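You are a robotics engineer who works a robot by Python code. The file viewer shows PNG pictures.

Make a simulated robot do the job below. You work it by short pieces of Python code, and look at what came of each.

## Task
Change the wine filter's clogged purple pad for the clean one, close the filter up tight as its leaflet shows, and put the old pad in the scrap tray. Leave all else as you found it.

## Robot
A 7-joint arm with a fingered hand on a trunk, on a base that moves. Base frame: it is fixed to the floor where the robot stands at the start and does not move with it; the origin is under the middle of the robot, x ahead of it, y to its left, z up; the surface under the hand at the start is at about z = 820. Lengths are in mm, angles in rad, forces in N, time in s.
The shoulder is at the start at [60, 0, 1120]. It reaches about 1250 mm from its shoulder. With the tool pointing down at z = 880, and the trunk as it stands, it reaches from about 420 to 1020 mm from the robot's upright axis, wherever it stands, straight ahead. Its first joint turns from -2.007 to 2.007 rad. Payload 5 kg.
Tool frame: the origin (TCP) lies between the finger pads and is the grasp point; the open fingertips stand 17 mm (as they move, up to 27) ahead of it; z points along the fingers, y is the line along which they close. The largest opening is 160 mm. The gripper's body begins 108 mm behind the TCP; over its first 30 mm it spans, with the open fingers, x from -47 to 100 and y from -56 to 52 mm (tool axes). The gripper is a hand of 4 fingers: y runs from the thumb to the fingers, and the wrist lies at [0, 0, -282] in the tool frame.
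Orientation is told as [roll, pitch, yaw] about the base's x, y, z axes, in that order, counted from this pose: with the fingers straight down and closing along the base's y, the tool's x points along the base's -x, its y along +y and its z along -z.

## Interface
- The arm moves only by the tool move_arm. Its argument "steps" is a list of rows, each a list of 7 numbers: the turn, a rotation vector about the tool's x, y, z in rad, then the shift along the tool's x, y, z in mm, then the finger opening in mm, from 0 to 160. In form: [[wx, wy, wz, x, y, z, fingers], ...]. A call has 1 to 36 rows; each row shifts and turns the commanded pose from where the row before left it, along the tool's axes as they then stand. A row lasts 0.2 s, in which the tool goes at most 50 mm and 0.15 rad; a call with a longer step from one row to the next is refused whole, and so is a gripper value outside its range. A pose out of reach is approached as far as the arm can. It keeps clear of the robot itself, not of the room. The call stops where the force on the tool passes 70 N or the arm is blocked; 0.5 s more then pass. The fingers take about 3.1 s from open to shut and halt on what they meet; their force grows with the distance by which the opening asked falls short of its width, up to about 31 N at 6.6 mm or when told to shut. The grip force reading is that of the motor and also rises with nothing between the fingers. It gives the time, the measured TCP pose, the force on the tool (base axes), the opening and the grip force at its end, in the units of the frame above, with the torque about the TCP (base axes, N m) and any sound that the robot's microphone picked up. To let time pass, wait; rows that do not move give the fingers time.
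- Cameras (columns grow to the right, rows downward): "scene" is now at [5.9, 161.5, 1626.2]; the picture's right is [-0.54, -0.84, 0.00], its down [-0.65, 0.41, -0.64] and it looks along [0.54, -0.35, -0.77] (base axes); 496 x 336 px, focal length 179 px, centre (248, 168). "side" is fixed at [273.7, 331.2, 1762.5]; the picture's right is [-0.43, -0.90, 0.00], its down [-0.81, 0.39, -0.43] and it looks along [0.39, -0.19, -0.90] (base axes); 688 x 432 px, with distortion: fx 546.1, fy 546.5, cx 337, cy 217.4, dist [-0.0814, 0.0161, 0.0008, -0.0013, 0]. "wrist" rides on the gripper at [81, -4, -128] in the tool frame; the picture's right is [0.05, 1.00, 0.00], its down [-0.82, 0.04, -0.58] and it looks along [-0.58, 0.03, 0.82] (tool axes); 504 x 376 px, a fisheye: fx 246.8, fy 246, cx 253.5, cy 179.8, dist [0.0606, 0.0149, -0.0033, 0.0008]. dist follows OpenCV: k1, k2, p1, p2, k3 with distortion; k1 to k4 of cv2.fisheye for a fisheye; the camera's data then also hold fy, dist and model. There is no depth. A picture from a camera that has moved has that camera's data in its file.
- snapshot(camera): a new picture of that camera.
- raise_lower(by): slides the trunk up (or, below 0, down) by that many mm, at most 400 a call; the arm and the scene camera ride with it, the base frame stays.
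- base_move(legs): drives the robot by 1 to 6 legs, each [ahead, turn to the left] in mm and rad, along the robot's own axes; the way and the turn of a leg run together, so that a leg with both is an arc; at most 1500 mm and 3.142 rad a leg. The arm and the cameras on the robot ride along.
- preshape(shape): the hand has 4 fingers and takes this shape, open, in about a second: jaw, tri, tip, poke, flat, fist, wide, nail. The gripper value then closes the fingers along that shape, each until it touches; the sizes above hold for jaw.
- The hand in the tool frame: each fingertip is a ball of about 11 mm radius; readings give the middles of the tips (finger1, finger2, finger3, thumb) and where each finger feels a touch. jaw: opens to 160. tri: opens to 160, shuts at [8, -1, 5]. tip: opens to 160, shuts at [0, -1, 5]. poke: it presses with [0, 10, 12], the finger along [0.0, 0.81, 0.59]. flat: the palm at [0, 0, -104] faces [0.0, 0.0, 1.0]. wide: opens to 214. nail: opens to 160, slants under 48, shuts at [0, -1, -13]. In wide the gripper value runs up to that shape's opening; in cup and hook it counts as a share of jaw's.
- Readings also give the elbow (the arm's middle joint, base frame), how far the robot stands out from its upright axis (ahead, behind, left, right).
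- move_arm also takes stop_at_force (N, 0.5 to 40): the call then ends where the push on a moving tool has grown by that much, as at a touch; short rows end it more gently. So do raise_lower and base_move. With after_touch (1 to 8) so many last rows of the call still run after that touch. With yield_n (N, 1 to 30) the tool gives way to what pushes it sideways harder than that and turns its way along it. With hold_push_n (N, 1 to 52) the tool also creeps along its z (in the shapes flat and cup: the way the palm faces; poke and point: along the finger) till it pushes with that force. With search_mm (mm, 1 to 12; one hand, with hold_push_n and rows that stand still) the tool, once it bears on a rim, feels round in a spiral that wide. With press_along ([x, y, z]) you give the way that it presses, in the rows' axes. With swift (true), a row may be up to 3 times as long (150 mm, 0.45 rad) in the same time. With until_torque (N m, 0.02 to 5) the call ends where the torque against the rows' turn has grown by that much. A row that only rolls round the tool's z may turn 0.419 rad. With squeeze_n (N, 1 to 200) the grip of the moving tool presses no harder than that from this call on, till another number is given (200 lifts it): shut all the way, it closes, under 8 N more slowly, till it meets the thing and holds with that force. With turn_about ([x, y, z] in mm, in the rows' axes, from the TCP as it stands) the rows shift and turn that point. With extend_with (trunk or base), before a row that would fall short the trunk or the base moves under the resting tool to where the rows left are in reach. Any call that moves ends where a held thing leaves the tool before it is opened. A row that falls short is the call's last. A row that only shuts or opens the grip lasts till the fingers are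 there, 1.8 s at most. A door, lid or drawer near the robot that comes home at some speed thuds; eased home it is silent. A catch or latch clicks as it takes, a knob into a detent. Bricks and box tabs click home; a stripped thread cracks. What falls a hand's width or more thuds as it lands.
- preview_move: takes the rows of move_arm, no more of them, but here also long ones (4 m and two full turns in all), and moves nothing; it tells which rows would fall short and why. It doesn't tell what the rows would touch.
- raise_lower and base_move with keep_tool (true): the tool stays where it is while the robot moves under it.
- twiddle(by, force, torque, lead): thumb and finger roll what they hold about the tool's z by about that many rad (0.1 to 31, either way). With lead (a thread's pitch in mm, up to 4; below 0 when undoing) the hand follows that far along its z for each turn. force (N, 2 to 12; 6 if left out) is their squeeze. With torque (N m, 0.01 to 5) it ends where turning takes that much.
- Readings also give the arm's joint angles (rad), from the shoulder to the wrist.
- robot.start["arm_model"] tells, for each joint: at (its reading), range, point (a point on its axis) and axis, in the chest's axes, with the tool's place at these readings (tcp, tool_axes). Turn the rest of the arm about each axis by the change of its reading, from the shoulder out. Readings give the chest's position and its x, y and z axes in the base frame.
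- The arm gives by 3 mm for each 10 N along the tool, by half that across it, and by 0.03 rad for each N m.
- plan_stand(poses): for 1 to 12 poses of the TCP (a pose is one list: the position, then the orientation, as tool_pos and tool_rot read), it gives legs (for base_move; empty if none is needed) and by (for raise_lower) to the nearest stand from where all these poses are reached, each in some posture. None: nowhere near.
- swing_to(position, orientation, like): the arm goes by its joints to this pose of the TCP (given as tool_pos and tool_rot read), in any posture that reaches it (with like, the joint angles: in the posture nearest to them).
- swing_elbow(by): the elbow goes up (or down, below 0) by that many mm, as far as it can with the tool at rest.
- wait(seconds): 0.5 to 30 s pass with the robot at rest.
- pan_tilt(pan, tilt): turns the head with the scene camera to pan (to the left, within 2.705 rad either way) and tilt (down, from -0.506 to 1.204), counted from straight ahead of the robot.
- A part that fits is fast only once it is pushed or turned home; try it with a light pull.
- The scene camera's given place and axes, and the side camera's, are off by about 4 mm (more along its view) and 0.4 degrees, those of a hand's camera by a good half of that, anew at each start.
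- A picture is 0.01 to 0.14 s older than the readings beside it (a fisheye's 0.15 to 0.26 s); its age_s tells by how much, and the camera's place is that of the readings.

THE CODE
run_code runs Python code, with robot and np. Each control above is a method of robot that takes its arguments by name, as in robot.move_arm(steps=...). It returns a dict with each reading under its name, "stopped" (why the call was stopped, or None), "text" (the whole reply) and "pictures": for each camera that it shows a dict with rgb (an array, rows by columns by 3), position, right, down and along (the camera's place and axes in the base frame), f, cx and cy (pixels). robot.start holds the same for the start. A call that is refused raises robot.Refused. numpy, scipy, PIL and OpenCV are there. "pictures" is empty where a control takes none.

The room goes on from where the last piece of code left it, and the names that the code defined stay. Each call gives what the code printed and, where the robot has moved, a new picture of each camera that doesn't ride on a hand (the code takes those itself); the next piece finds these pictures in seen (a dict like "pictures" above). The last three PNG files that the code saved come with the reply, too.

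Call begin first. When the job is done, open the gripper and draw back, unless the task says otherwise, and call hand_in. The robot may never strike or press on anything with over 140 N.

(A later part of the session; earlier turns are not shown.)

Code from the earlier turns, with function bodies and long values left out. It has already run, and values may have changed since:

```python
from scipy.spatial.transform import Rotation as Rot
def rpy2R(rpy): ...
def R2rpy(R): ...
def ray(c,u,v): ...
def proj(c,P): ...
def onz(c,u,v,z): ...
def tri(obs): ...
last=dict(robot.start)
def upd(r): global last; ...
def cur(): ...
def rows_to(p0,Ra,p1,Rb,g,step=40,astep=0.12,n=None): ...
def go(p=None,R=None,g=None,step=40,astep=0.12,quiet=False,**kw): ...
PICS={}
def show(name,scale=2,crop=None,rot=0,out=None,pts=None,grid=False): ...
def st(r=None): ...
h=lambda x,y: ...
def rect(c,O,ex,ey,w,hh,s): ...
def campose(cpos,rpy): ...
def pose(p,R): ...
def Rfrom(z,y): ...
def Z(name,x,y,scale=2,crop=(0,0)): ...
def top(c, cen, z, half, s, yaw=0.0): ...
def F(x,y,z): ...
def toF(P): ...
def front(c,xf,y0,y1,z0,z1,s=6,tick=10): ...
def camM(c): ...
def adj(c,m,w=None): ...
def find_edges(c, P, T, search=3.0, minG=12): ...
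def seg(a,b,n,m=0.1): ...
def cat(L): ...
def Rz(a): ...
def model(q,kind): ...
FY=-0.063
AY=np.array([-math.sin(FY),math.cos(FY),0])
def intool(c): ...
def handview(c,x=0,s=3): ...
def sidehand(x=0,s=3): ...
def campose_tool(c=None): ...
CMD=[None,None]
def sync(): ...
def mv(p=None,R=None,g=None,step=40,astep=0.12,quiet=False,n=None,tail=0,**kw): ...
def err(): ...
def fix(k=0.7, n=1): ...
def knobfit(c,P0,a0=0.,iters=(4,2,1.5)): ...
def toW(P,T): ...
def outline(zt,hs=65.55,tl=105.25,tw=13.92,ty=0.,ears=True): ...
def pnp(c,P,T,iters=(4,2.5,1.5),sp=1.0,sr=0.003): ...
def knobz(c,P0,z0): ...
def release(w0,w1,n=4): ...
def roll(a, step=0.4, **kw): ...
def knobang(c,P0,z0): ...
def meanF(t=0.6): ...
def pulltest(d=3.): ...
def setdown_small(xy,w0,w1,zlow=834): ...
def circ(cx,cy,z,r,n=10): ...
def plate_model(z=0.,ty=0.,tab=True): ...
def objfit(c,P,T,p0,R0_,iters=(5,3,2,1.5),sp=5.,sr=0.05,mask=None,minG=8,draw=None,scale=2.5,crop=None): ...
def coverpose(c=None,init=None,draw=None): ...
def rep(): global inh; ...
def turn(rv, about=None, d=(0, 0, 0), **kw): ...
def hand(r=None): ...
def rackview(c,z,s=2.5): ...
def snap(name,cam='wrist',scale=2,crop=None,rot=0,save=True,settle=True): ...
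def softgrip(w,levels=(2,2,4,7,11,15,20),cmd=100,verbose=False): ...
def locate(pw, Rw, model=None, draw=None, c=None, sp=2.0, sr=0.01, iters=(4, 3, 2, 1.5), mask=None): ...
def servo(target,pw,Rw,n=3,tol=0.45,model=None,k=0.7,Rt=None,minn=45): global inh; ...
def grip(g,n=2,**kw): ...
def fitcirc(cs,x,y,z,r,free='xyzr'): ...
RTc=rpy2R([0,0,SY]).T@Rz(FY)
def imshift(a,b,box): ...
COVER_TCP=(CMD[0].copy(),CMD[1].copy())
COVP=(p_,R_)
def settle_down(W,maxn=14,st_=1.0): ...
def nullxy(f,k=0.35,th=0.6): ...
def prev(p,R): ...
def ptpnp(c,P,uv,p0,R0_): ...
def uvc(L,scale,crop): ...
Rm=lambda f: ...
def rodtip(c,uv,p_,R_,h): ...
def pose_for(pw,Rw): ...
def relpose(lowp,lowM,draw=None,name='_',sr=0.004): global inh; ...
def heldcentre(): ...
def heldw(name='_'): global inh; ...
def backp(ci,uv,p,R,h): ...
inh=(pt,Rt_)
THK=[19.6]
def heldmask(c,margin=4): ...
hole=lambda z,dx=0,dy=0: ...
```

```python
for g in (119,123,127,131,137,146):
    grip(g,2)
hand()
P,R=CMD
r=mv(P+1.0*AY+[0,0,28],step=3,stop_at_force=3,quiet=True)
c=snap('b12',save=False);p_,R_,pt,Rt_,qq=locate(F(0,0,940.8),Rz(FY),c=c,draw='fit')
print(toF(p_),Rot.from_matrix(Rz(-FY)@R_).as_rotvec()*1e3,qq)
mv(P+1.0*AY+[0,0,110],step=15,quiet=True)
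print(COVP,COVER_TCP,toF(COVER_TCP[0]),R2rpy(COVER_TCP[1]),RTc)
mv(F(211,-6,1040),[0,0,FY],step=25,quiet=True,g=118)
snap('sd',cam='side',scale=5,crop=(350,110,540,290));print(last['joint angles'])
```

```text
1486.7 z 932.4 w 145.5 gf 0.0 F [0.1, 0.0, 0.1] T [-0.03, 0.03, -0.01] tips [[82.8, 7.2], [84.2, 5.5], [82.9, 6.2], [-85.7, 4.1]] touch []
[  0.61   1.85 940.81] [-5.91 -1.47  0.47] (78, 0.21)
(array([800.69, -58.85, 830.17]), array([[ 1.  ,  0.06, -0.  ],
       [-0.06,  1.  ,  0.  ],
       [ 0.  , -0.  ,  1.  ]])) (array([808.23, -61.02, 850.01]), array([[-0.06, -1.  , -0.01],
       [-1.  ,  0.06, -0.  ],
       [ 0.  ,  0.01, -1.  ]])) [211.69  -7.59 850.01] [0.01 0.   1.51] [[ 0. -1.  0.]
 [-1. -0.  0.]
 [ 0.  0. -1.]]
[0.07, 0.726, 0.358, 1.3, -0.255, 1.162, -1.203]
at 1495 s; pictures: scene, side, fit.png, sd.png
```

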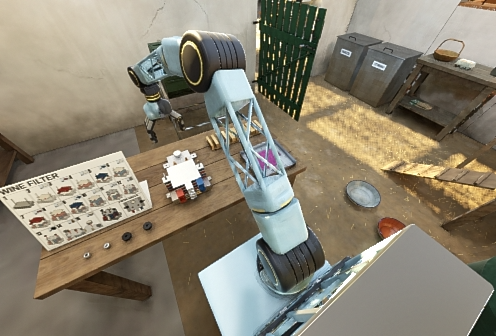

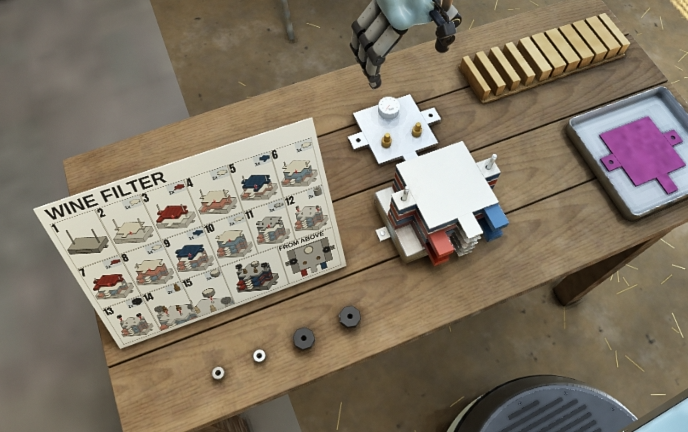

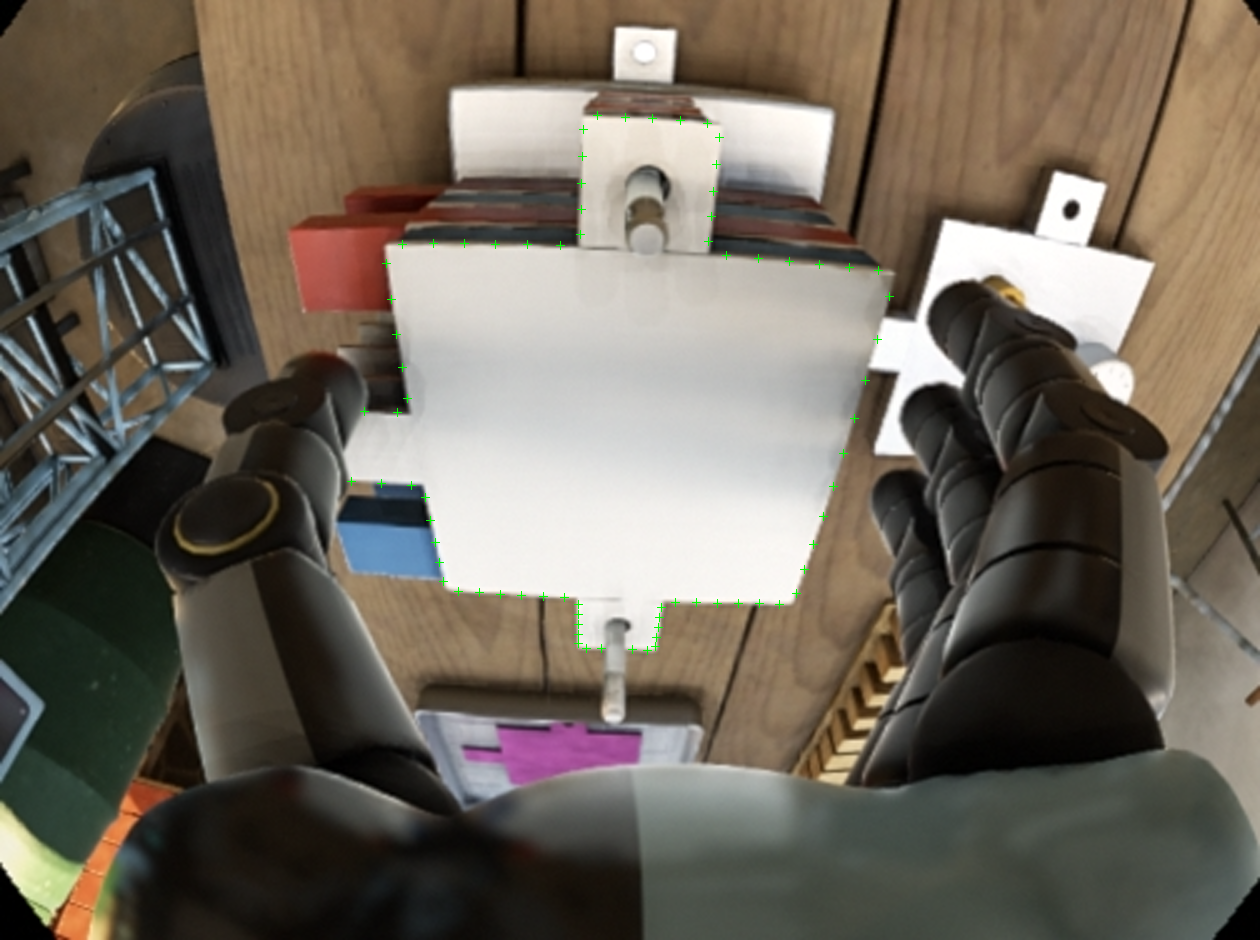

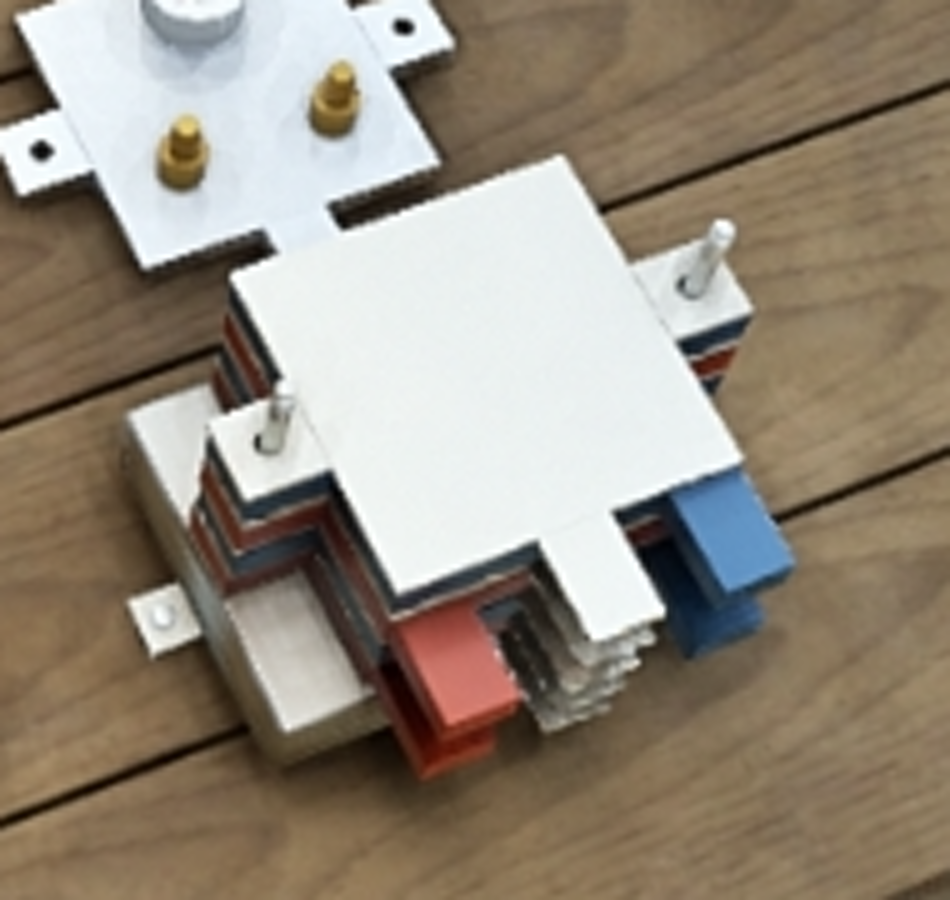

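```python
SY=FY+np.pi/2
RT=RTc.copy()
for k in ('A11','A12','cv'):
    c=PICS[k];P,R=campose_tool(c)
    p_,R_,qq=coverpose(c,init=(np.array([0,7.3,21.5]),RTc));print(k,toF(P),p_,Rot.from_matrix(R_@RTc.T).as_rotvec()*1e3,qq)
show('A12',2)
mv(F(211.3,-6,980),[0,0,SY],step=25,quiet=True)
mv(F(211.3,-6,890),step=20,tail=1);print(last['joint angles'])
c=snap('v0',save=False)
p_,R_,pt,Rt_,qq=locate(*COVP,c=c,draw='fit',sp=3)
print(toF(p_),Rot.from_matrix(Rz(-FY)@R_).as_rotvec()*1e3,pt,Rot.from_matrix(Rt_@RT.T).as_rotvec()*1e3,qq)
```

```text
A11 [  6.55   0.15 983.45] [ 1.14  7.68 21.45] [22.29 -5.25 -7.6 ] (48, 0.22)
A12 [   6.6    -0.95 1026.19] [-0.12  7.12 22.31] [22.07 -6.19 -2.14] (54, 0.22)
cv [210.47  -5.38 921.21] [-4.42  7.51 24.32] [39.86  6.07 -5.29] (13, 0.04)
t 1499.2 pos [808.2 -59.5 889.7] rot [0.0, -0.003, 1.508] F [-0.4 -0.9  0. ] T [-0.04  0.    0.  ] w 117.4 gf 0.1  
[0.229, 0.937, 0.628, 1.393, -0.593, 1.004, -2.559]
[204.68  -7.06 828.39] [-0.05  1.33  2.04] [ 0.45  6.32 61.32] [-0.43  3.14 -2.85] (74, 0.2)
at 1500 s; pictures: scene, side, A12.png, fit.png
```

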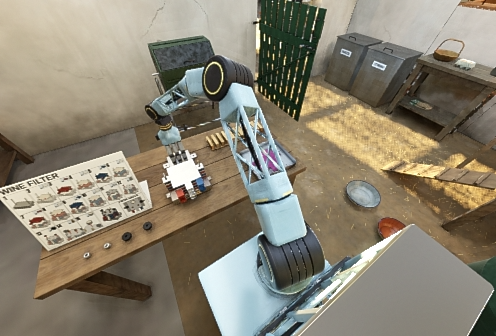

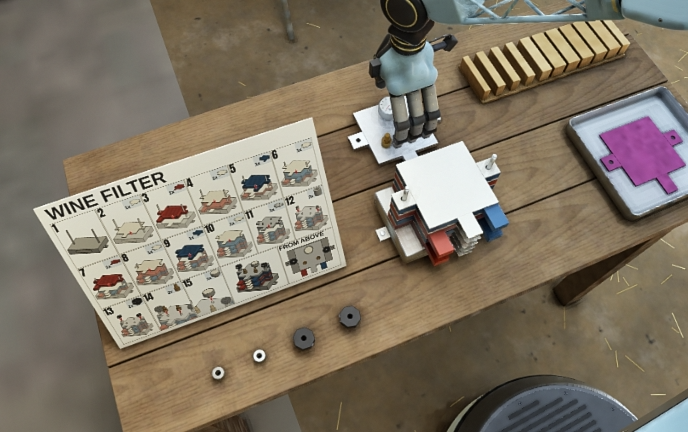

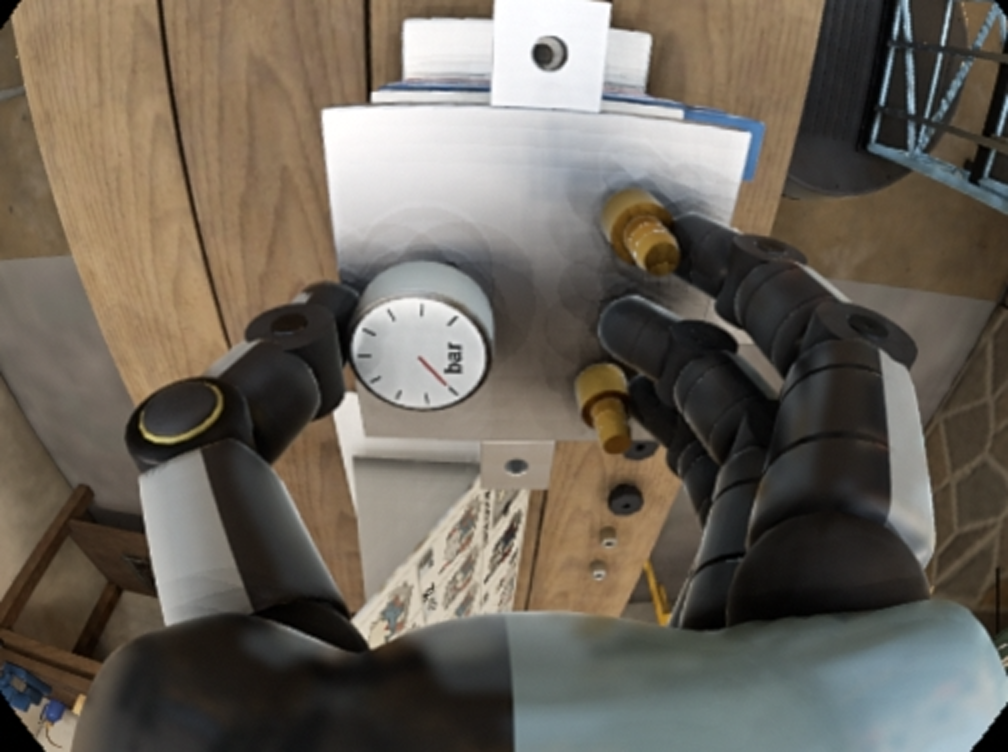

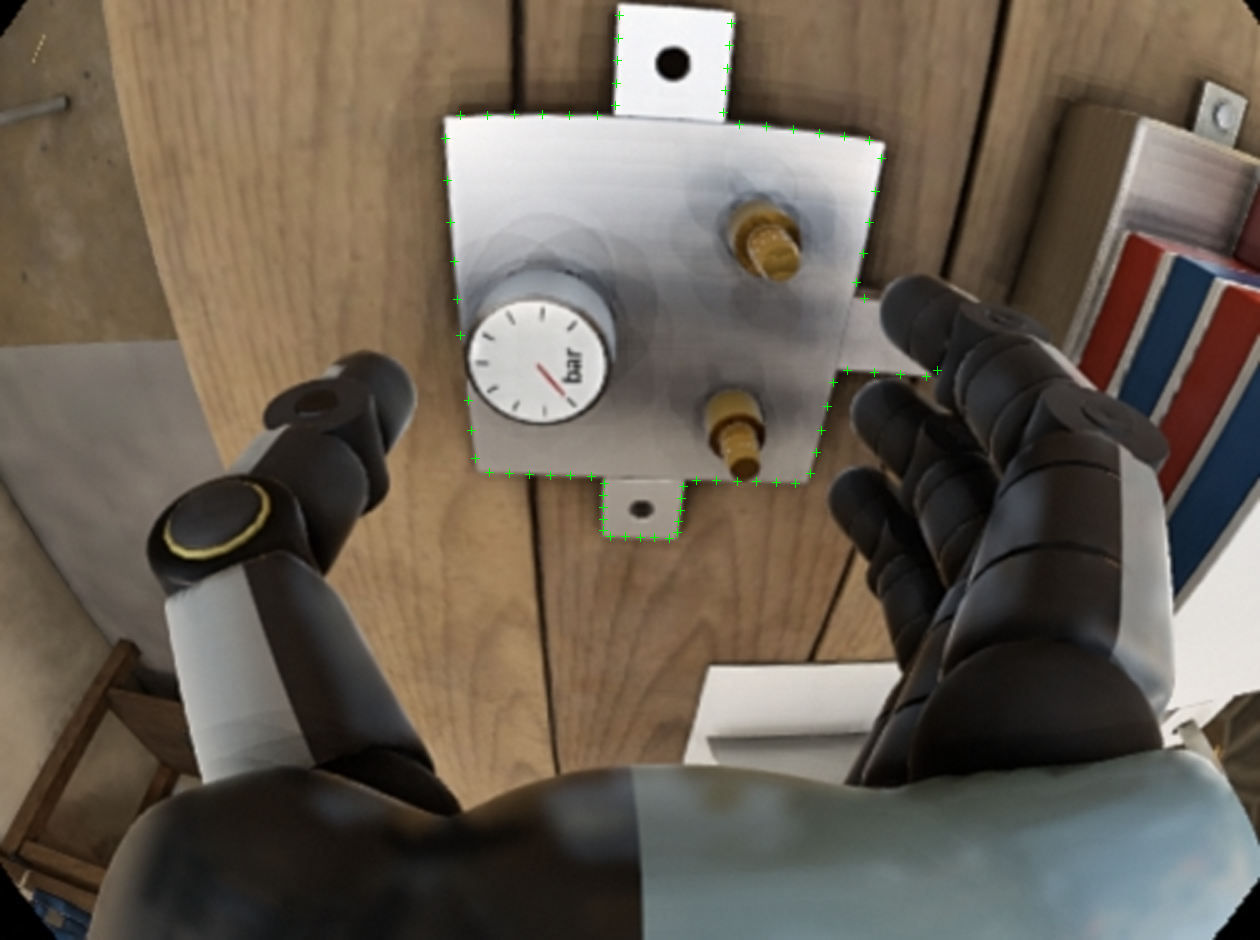

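```python
CW=(p_,R_)
P,R=CMD;mv(P+R@np.array([0.4,-0.9,22]),step=6,tail=1,quiet=True)
e=servo([0,7.3,39],*CW,n=2,minn=40)
P,R=CMD;mv(P+R@np.array([0,0,16+e[2]]),step=2,tail=1,stop_at_force=3)
e=servo([0,7.3,22.5],*CW,n=2,minn=35)
c=snap('v1',save=False)
p_,R_,pt,Rt_,qq=locate(*CW,c=c,draw='fit');print(pt,Rot.from_matrix(Rt_@RT.T).as_rotvec()*1e3,qq);hand()
```

```text
servo [-0.08  0.47  1.02] [-3.92  0.63 -2.88] (68, 0.2) world [204.38  -7.51 829.64]
  servo [ 0.06  0.75 -0.23] [ 2.37  2.71 -1.9 ] (66, 0.21) world [203.69  -7.37 829.25]
  servo [-0.26 -0.61 -0.33] [-2.94  1.4  -2.83] (69, 0.21) world [205.22  -6.68 829.52]
t 1505.4 pos [807.2 -60.3 850.4] rot [0.0, -0.001, 1.507] F [0.  0.  0.3] T [ 0.    0.03 -0.01] w 117.4 gf 0.0  
  servo [ 0.78 -0.7   0.27] [ 4.47  2.1  -0.73] (64, 0.21) world [204.2   -7.32 828.93]
  servo [0.31 0.14 0.16] [-4.4   0.68 -3.33] (62, 0.23) world [205.24  -7.01 829.6 ]
[ 0.33  7.53 22.59] [ 2.76  1.11 -0.87] (63, 0.25)
1507.4 z 851.6 w 117.4 gf 0.2 F [0.6, -1.1, -0.5] T [0.01, 0.0, 0.0] tips [[68.8, 6.9], [69.4, 5.7], [69.0, 6.4], [-72.1, 4.0]] touch []
at 1507 s; pictures: scene, side, fit.png
```

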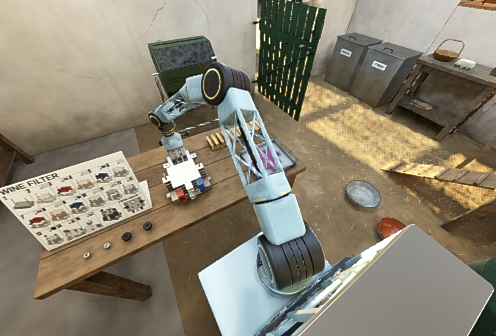

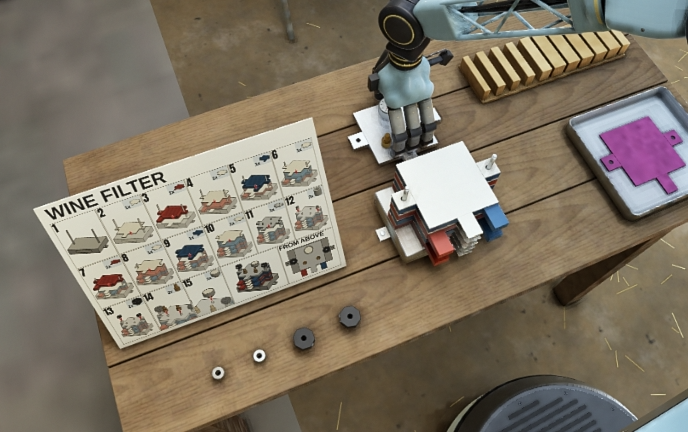

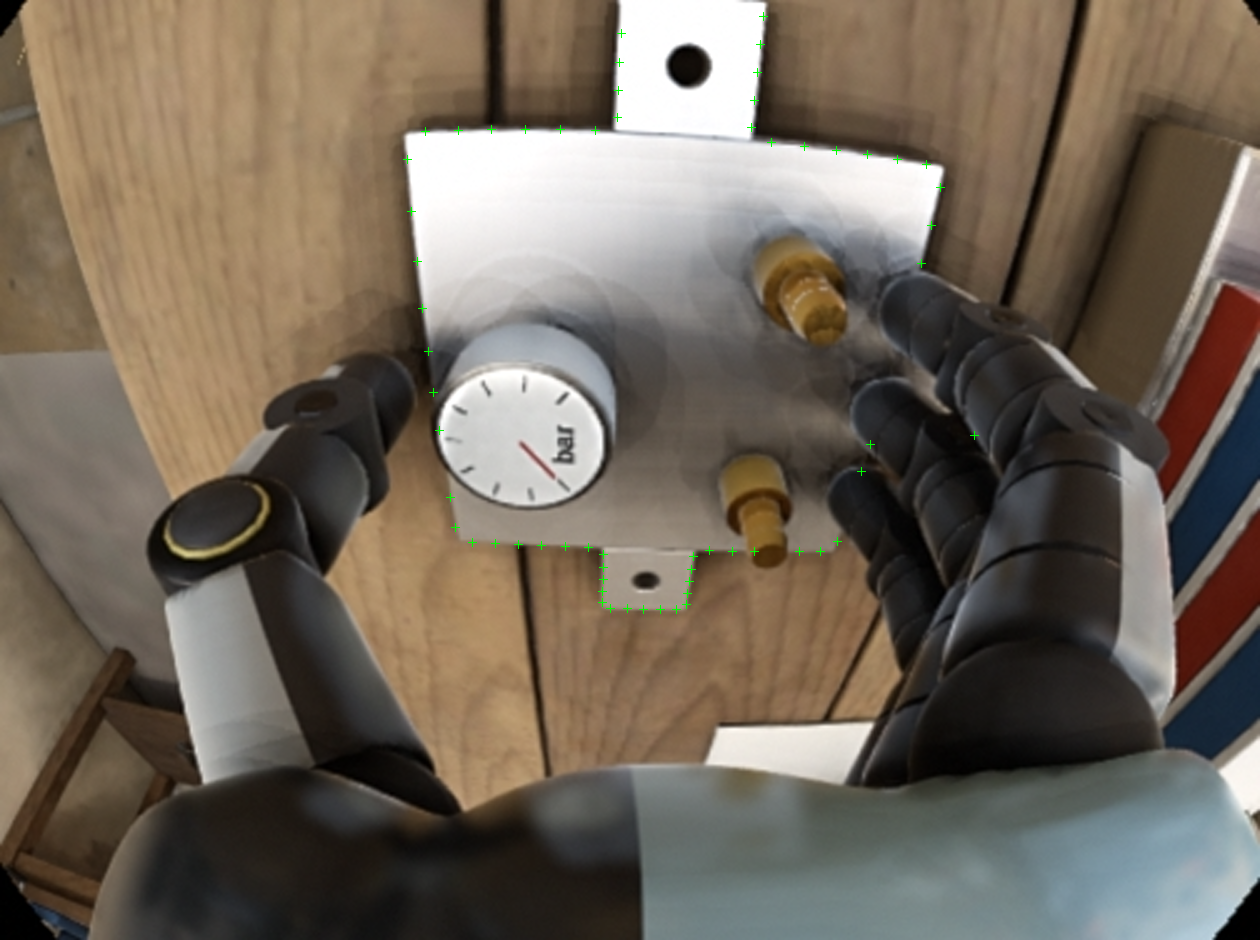

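```python
inh=(pt,Rt_)
P,R=CMD;mv(P+R@np.array([0.2,0.1,0.5]),quiet=True,tail=1)
grip(112,2);grip(108,2)
ok=True
for sq in (2,2,2,4,6,8,11,14,17,20):
    r=grip(60,3,squeeze_n=sq)
    if sq in (2,6,14,20): hand()
    if r['contact_force'][2]>4.5: print('push-up',sq);hand();ok=False;break
w,rw=heldw('v2')
if ok:
    turn([0,0,0],d=(0,0,8),step=1.5);w,rw=heldw('v2');hand()
    upd(robot.wait(seconds=1.5));w,rw=heldw('v2')
show('v2',2)
```

```text
1515.0 z 850.2 w 90.1 gf 2.0 F [-0.5, 0.2, 0.9] T [-0.01, 0.03, -0.01] tips [[54.7, 6.3], [50.2, 5.2], [54.7, 5.8], [-62.6, 3.8]] touch [[46.9, 6.4], None, [47.9, 6.5], [-50.4, 3.8]]
1515.8 z 850.2 w 90.1 gf 1.9 F [-1.5, 0.1, 0.2] T [-0.02, 0.03, -0.03] tips [[54.7, 6.3], [50.2, 5.2], [54.7, 5.8], [-62.6, 3.8]] touch [[46.4, 6.9], None, [46.7, 5.8], [-50.1, 3.7]]
1516.6 z 850.2 w 90.1 gf 2.0 F [-1.4, -0.1, 0.6] T [-0.03, 0.06, 0.02] tips [[54.7, 6.3], [50.2, 5.2], [54.7, 5.8], [-62.6, 3.8]] touch [[46.9, 6.1], None, [46.9, 5.5], [-49.9, 4.1]]
1518.3 z 850.3 w 88.0 gf 5.7 F [-1.3, 0.4, -0.4] T [-0.02, -0.02, -0.01] tips [[54.7, 6.3], [47.0, 5.3], [55.3, 6.8], [-60.6, 4.2]] touch [[47.5, 6.3], None, [47.5, 6.9], [-50.9, 4.6]]
1520.7 z 850.1 w 85.8 gf 13.6 F [1.8, 0.3, 1.0] T [-0.06, 0.06, -0.04] tips [[54.7, 6.3], [41.2, 5.0], [54.3, 6.4], [-59.2, 2.8]] touch [[47.2, 6.3], None, [46.8, 5.9], [-50.2, 4.1]]
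1522.3 z 850.0 w 84.4 gf 19.9 F [1.1, -1.0, -0.8] T [-0.02, 0.01, -0.02] tips [[54.5, 6.5], [38.2, 6.2], [54.3, 6.4], [-59.2, 2.8]] touch [[47.2, 5.6], None, [47.3, 5.9], [-49.7, 4.7]]
inh [-0.5   7.47 22.26] [ 6.04  1.19 -2.07] (57, 0.24) | world [202.89  -7.26 828.34] [ 0.67 -5.84 -0.74] F [1.45, -0.52, -0.48]
inh [-0.58  7.39 22.96] [-1.35 -1.59 -6.79] (59, 0.19) | world [203.76  -6.58 833.06] [ 2.56 -0.47  4.77] F [-0.02, 0.09, -7.76]
1525.7 z 856.4 w 84.5 gf 19.9 F [0.6, -0.5, -6.9] T [-0.05, -0.11, -0.03] tips [[55.0, 6.1], [38.2, 6.2], [54.3, 6.4], [-59.2, 2.8]] touch [[46.8, 6.0], None, [46.2, 5.2], [-49.1, 3.9]]
inh [-0.58  7.38 22.95] [-1.53 -1.55 -6.78] (59, 0.21) | world [203.77  -6.58 832.96] [ 2.49 -0.26  4.67] F [-0.12, 0.14, -7.19]
at 1529 s; pictures: scene, side, v2.png
```

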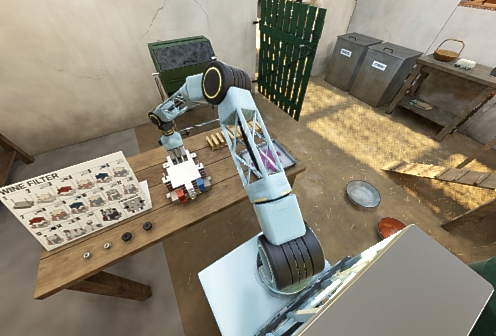

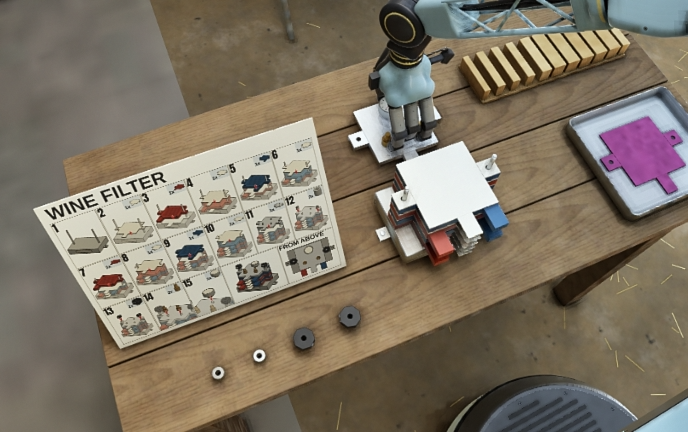

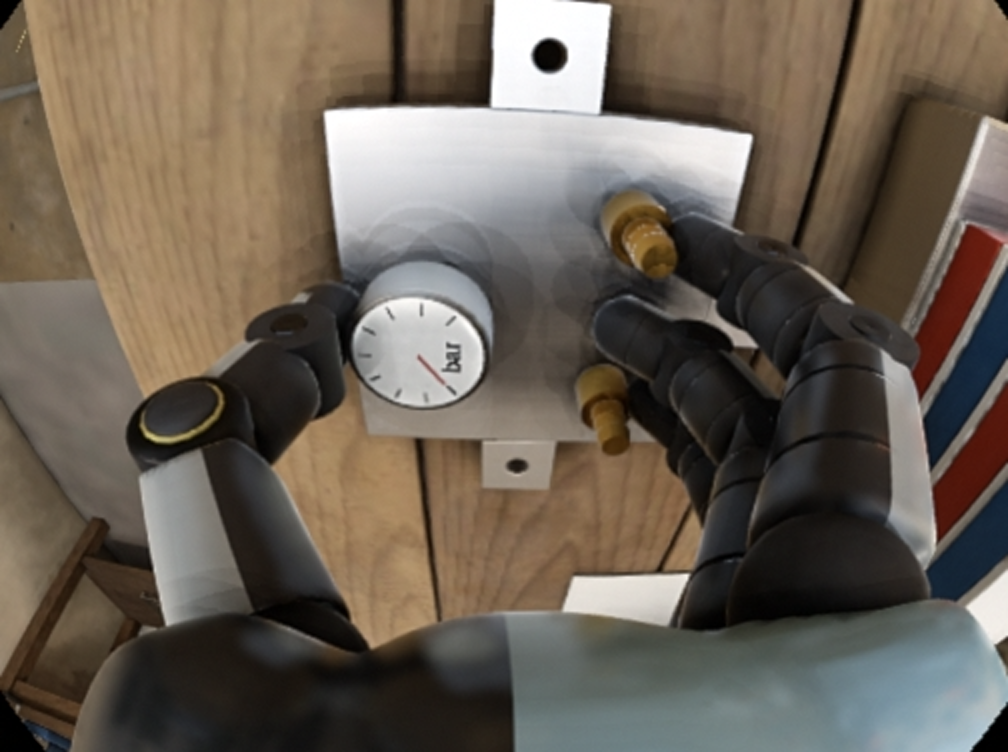

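```python
THK[0]=10.8
P,R=CMD
mv(P+[0,0,190],step=14,quiet=True)
w,rw=heldw()
P,R=pose_for(F(0.3,0.3,1022),Rz(FY));P=P+[0,0,2.2]
mv(P,R,step=14,quiet=True)
mv(P+[0,0,-22],step=5,quiet=True,tail=1)
w,rw=heldw('v3');print(last['joint angles'])
c=PICS['v3'];P,R=campose_tool(c)
show('v3',2)
show('v3',16,crop=(240,0,310,60),out='z1',pts=np.array([P+R@(inh[0]+inh[1]@np.array([0,-81.6,z])) for z in (0,-18)]))
```

```text
inh [-0.7   7.64 23.3 ] [ 7.17 -0.03 -6.12] (57, 0.29) | world [ 204.3    -7.76 1023.44] [  2.87 -11.01   5.44] F [-0.2, -0.05, -7.73]
inh [-0.88  7.56 23.55] [ 8.83 -2.07 -6.68] (57, 0.24) | world [ -0.92  -1.16 998.55] [ 2.04 -4.39  8.7 ] F [-0.01, -0.18, -7.79]
[0.412, 0.475, 0.798, 1.916, -0.419, 0.93, -2.492]
at 1540 s; pictures: scene, side, v3.png, z1.png
```

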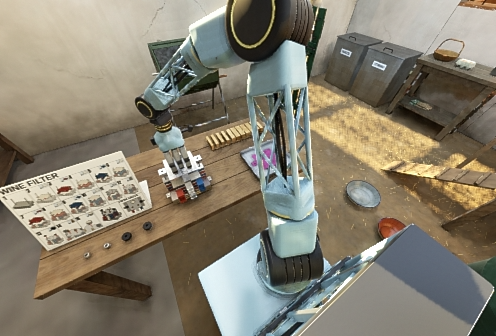

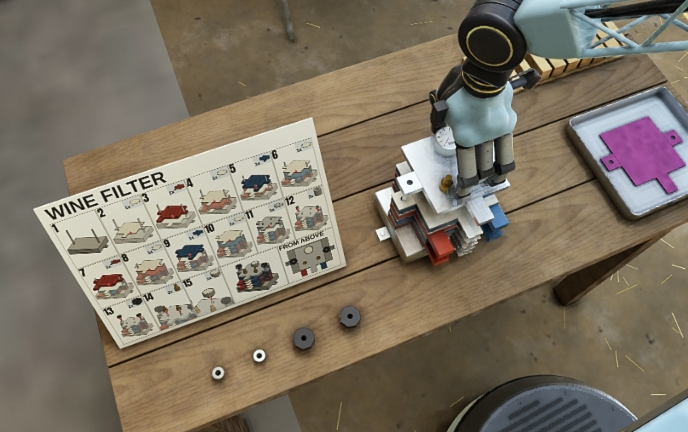

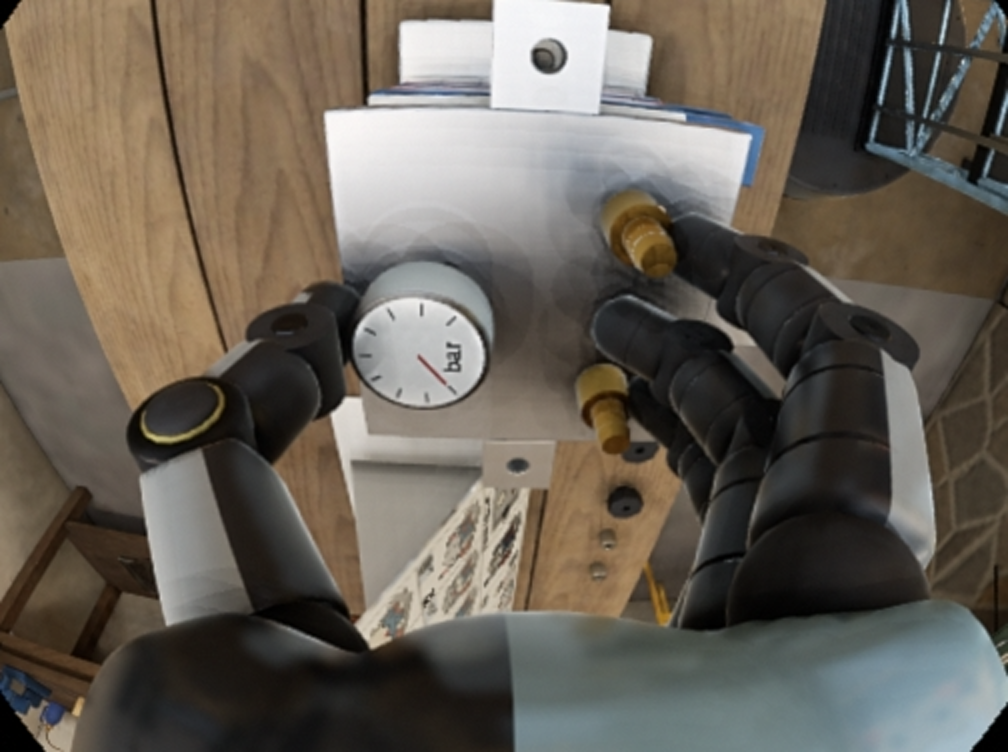

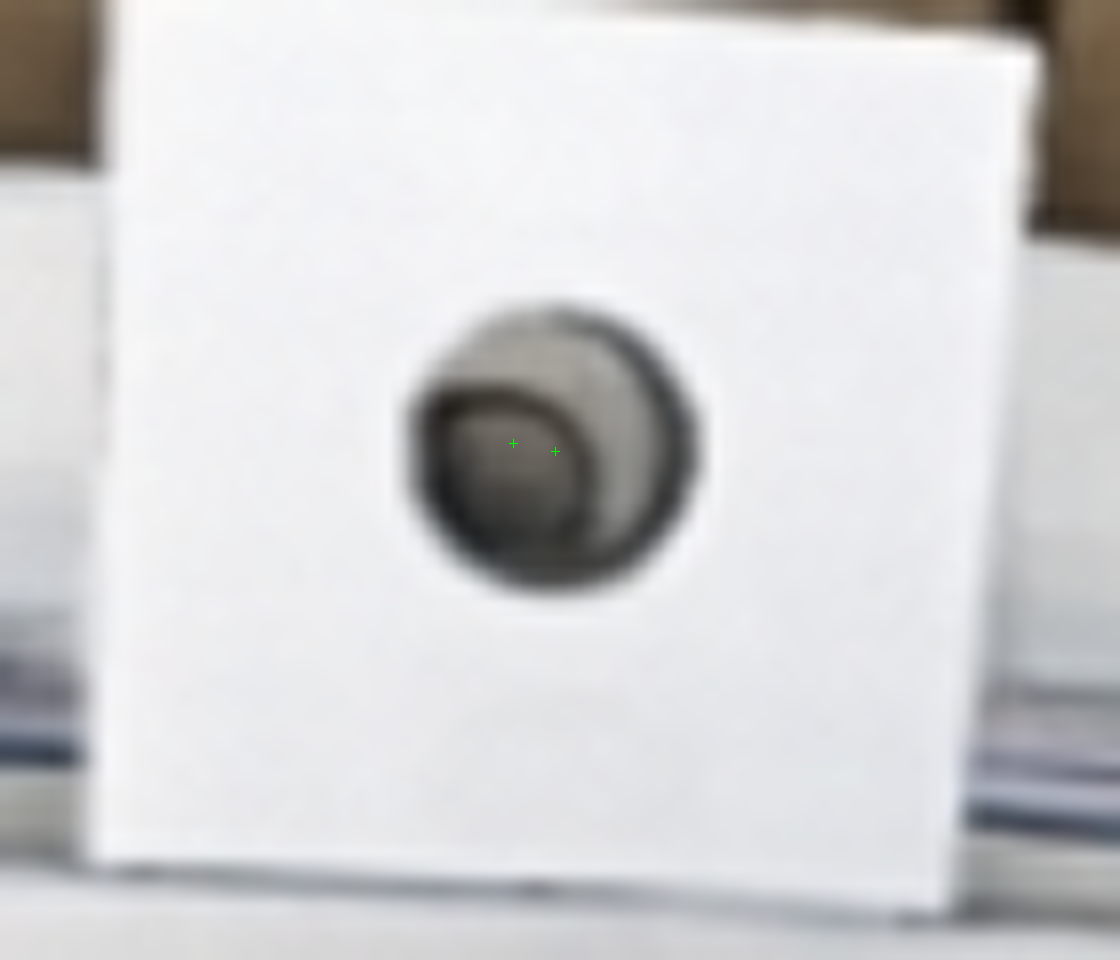

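```python
turn([0,0.002,-0.007],about=heldcentre(),d=(1.4,1.8,-2))
w,rw=heldw('v4')
c=PICS['v4'];P,R=campose_tool(c)
show('v4',16,crop=(240,0,310,60),out='z1',pts=np.array([P+R@(inh[0]+inh[1]@np.array([0,-81.6,z])) for z in (0,-15)]))
# yaw check from the stack's own right-hand edges
Eb=np.array([F(x,-65.55,940.8) for x in (-60,-45,-30,30,45,60)])
show('v4',6,crop=(170,0,400,90),out='z2',pts=Eb)
```

```text
inh [-0.89  7.56 23.57] [ 9.01 -1.42 -6.89] (57, 0.24) | world [  1.11   0.49 997.88] [ 2.73 -1.39 -3.08] F [0.18, -0.02, -7.22]
at 1544 s; pictures: scene, side, z1.png, z2.png
```

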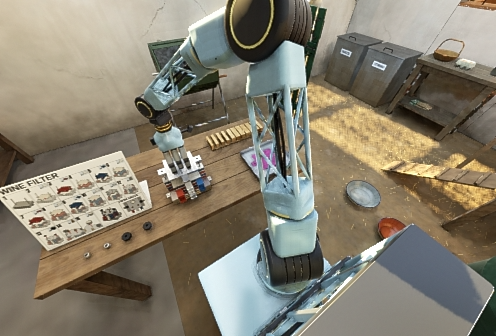

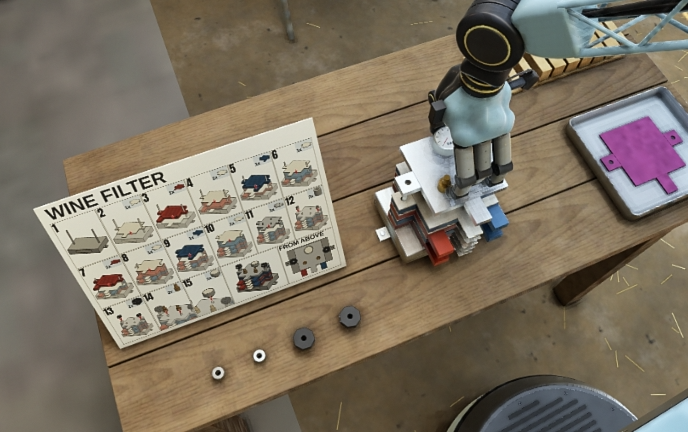

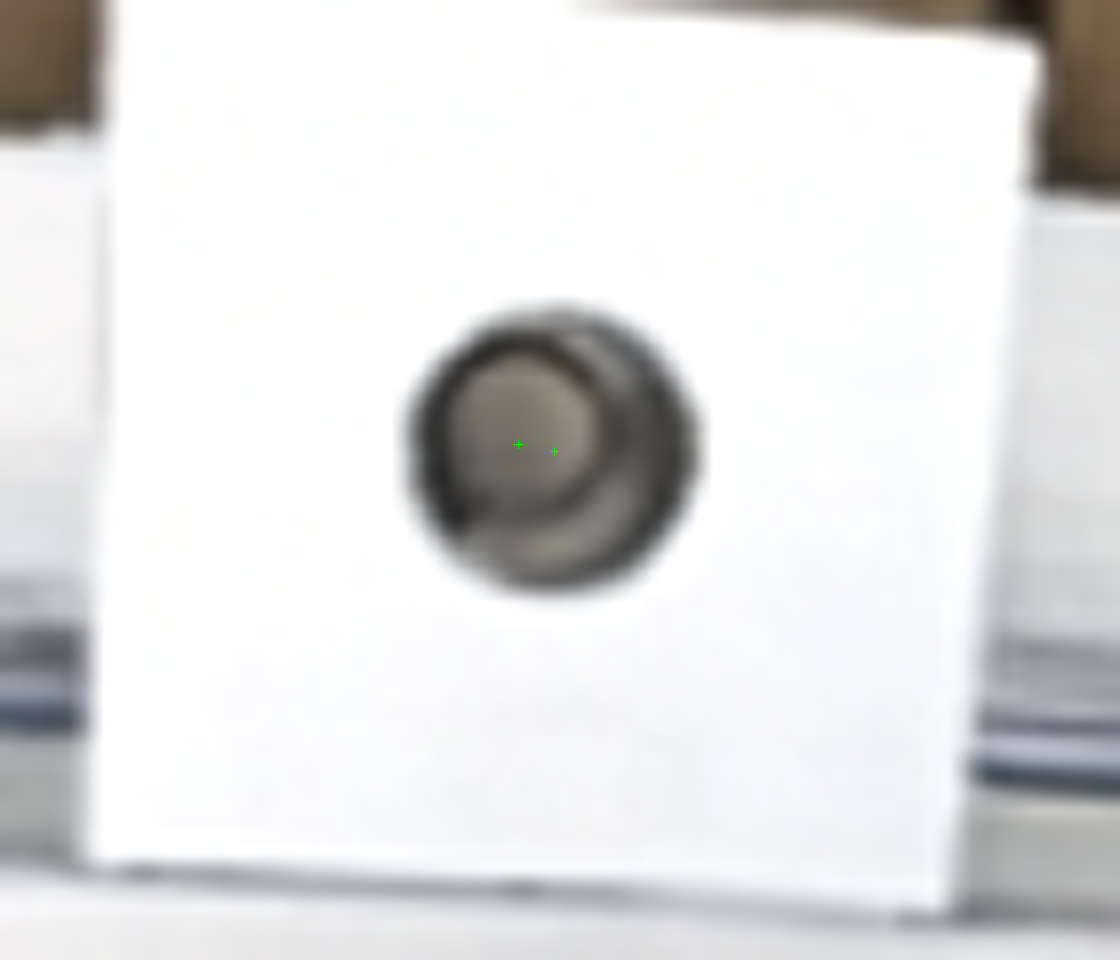

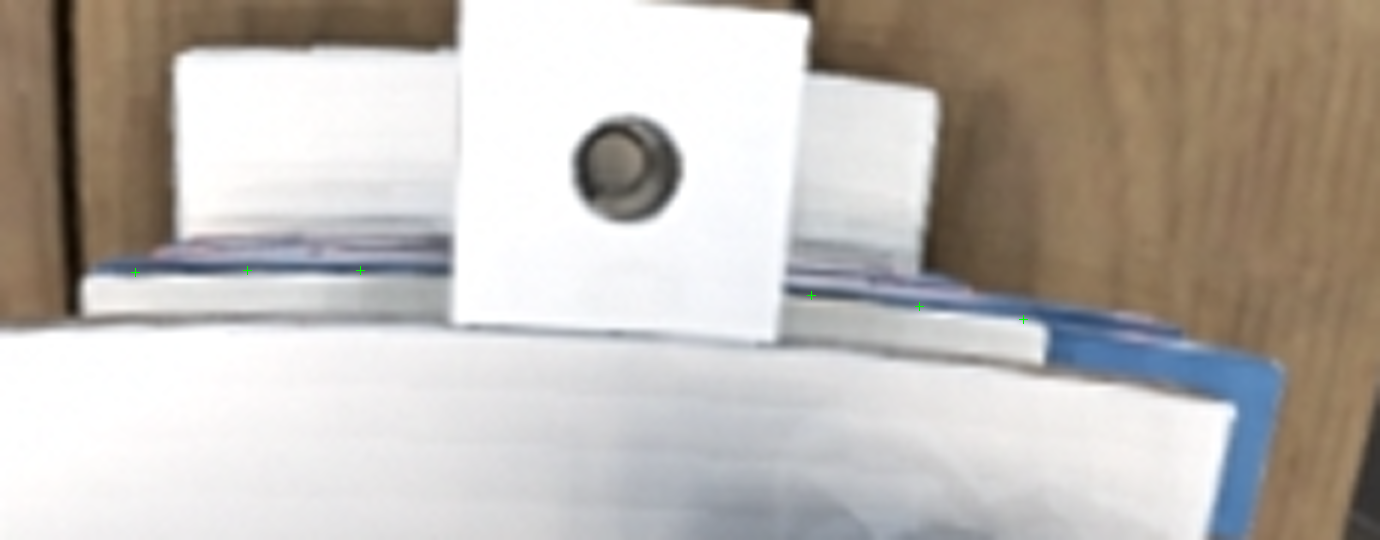

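```python
turn([-0.001,0,0.001],about=heldcentre(),d=(-0.1,-0.4,0))
for dz in (-8,-6,-6):
    r=turn([0,0,0],d=(0,0,dz),step=1.5,stop_at_force=2.5);w,rw=heldw('v5')
    if r['stopped'] or last['mean force'][2]>-6: print('look');break
show('v5',2)
snap('sd',cam='side',scale=5,crop=(350,110,540,290));
```

```text
inh [-0.63  7.77 24.  ] [20.59 11.21 -6.68] (55, 0.24) | world [ -0.72   1.03 989.32] [ -8.1  -11.62  -3.47] F [0.01, 0.34, -7.69]
inh [-0.64  7.68 23.92] [14.13 11.13 -9.16] (56, 0.2) | world [  0.68   1.3  982.38] [-9.47 -4.79 -0.97] F [-0.07, -0.32, -7.8]
inh [-0.59  7.75 23.81] [13.62 11.64 -9.81] (55, 0.22) | world [  0.65   0.54 977.54] [-10.66  -3.86   1.31] F [0.12, -0.1, -7.54]
at 1554 s; pictures: scene, side, v5.png, sd.png
```

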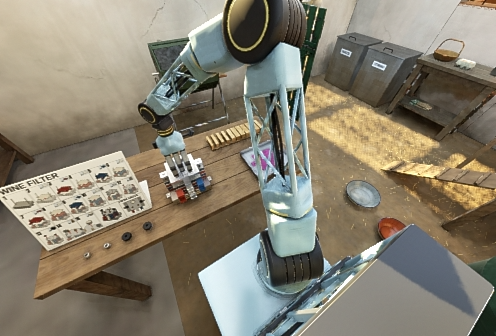

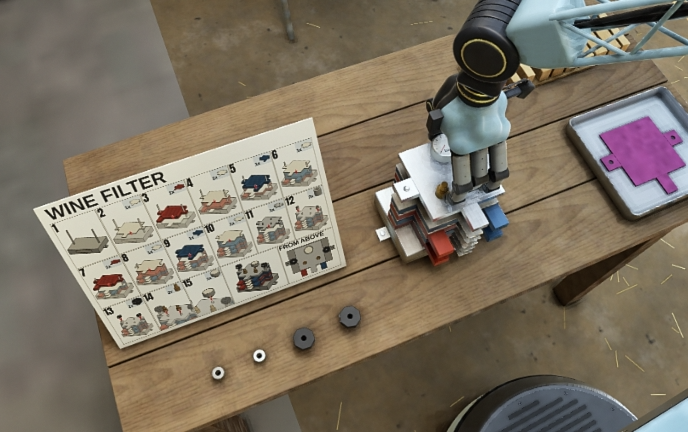

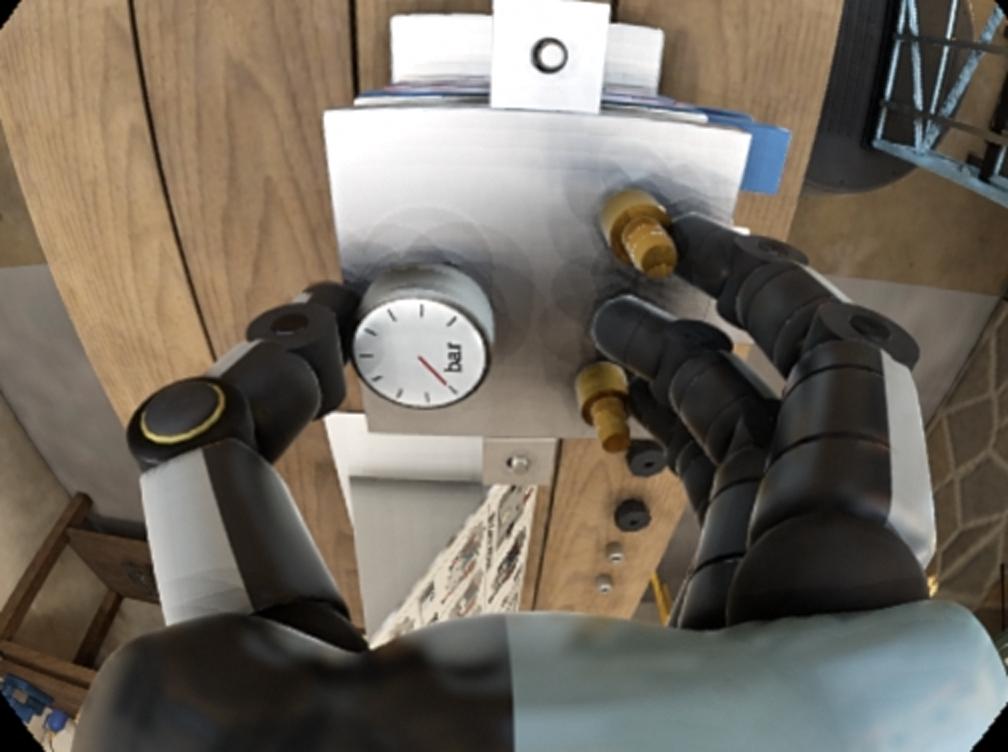

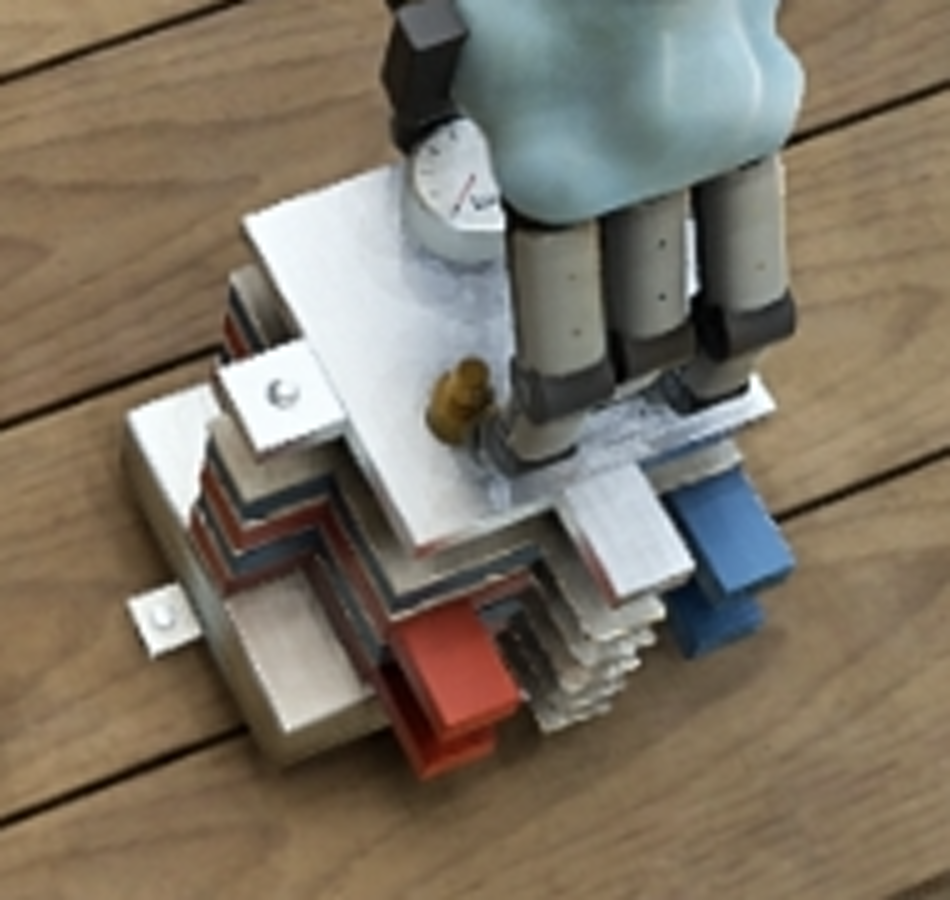

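```python
turn([0.007,0.004,0],about=heldcentre())
for dz in (-11,-11):
    r=turn([0,0,0],d=(0,0,dz),step=2,stop_at_force=3.5);w,rw=heldw()
    if r['stopped'] or last['mean force'][2]>-6: print('look');break
for i in range(14):
    f=meanF(0.5);print(f,last['tool_pos'],last['wrist_torque'])
    if f[2]>-0.8: break
    dn=Rz(-FY)@nullxy(f,k=0.3,th=0.9)
    turn([0,0,0],d=(dn[0],dn[1],-1.0 if f[2]<-3 else -0.6))
w,rw=heldw('v6');hand()
```

```text
inh [-0.8   7.64 23.87] [13.33  4.66 -6.35] (52, 0.21) | world [  0.93   0.42 967.07] [-1.16 -5.61 -2.41] F [0.12, -0.04, -7.95]
inh [-0.85  7.59 23.94] [12.22  6.01 -7.13] (56, 0.24) | world [  0.17   0.79 954.83] [-3.64 -2.28 -3.55] F [0.09, -0.38, -7.76]
[-0.45  0.19 -7.25] [606.4, -39.8, 979.4] [0.0, -0.1, -0.02]
[ 0.42  0.04 -7.5 ] [605.8, -40.8, 978.9] [-0.03, -0.1, -0.01]
[ 0.25  0.33 -7.5 ] [605.7, -40.2, 977.2] [0.02, -0.06, -0.05]
[-0.41 -0.11 -7.53] [605.9, -41.5, 975.6] [0.01, -0.06, -0.03]
[-0.23 -0.12 -6.79] [606.2, -41.3, 975.3] [0.03, -0.09, 0.02]
[-0.06 -0.52 -2.5 ] [605.8, -41.3, 975.2] [-0.03, -0.1, -0.02]
[-0.22 -0.01 -2.64] [605.8, -41.3, 975.2] [-0.02, -0.17, 0.0]
[ 1.15 -1.21 -0.27] [604.9, -40.3, 976.1] [-0.02, -0.18, 0.02]
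inh [-0.82  7.51 23.48] [10.52  7.09 -9.37] (58, 0.24) | world [ -0.56   0.93 951.91] [ 0.01  1.55 -0.99] F [1.18, -1.76, 0.05]
1572.5 z 976.2 w 84.5 gf 20.1 F [1.0, -2.3, -1.4] T [-0.04, -0.14, -0.05] tips [[54.4, 5.4], [38.2, 6.2], [55.8, 6.6], [-59.2, 2.8]] touch [[46.8, 6.2], None, [47.1, 6.9], [-49.0, 5.1]]
at 1573 s; pictures: scene, side
```

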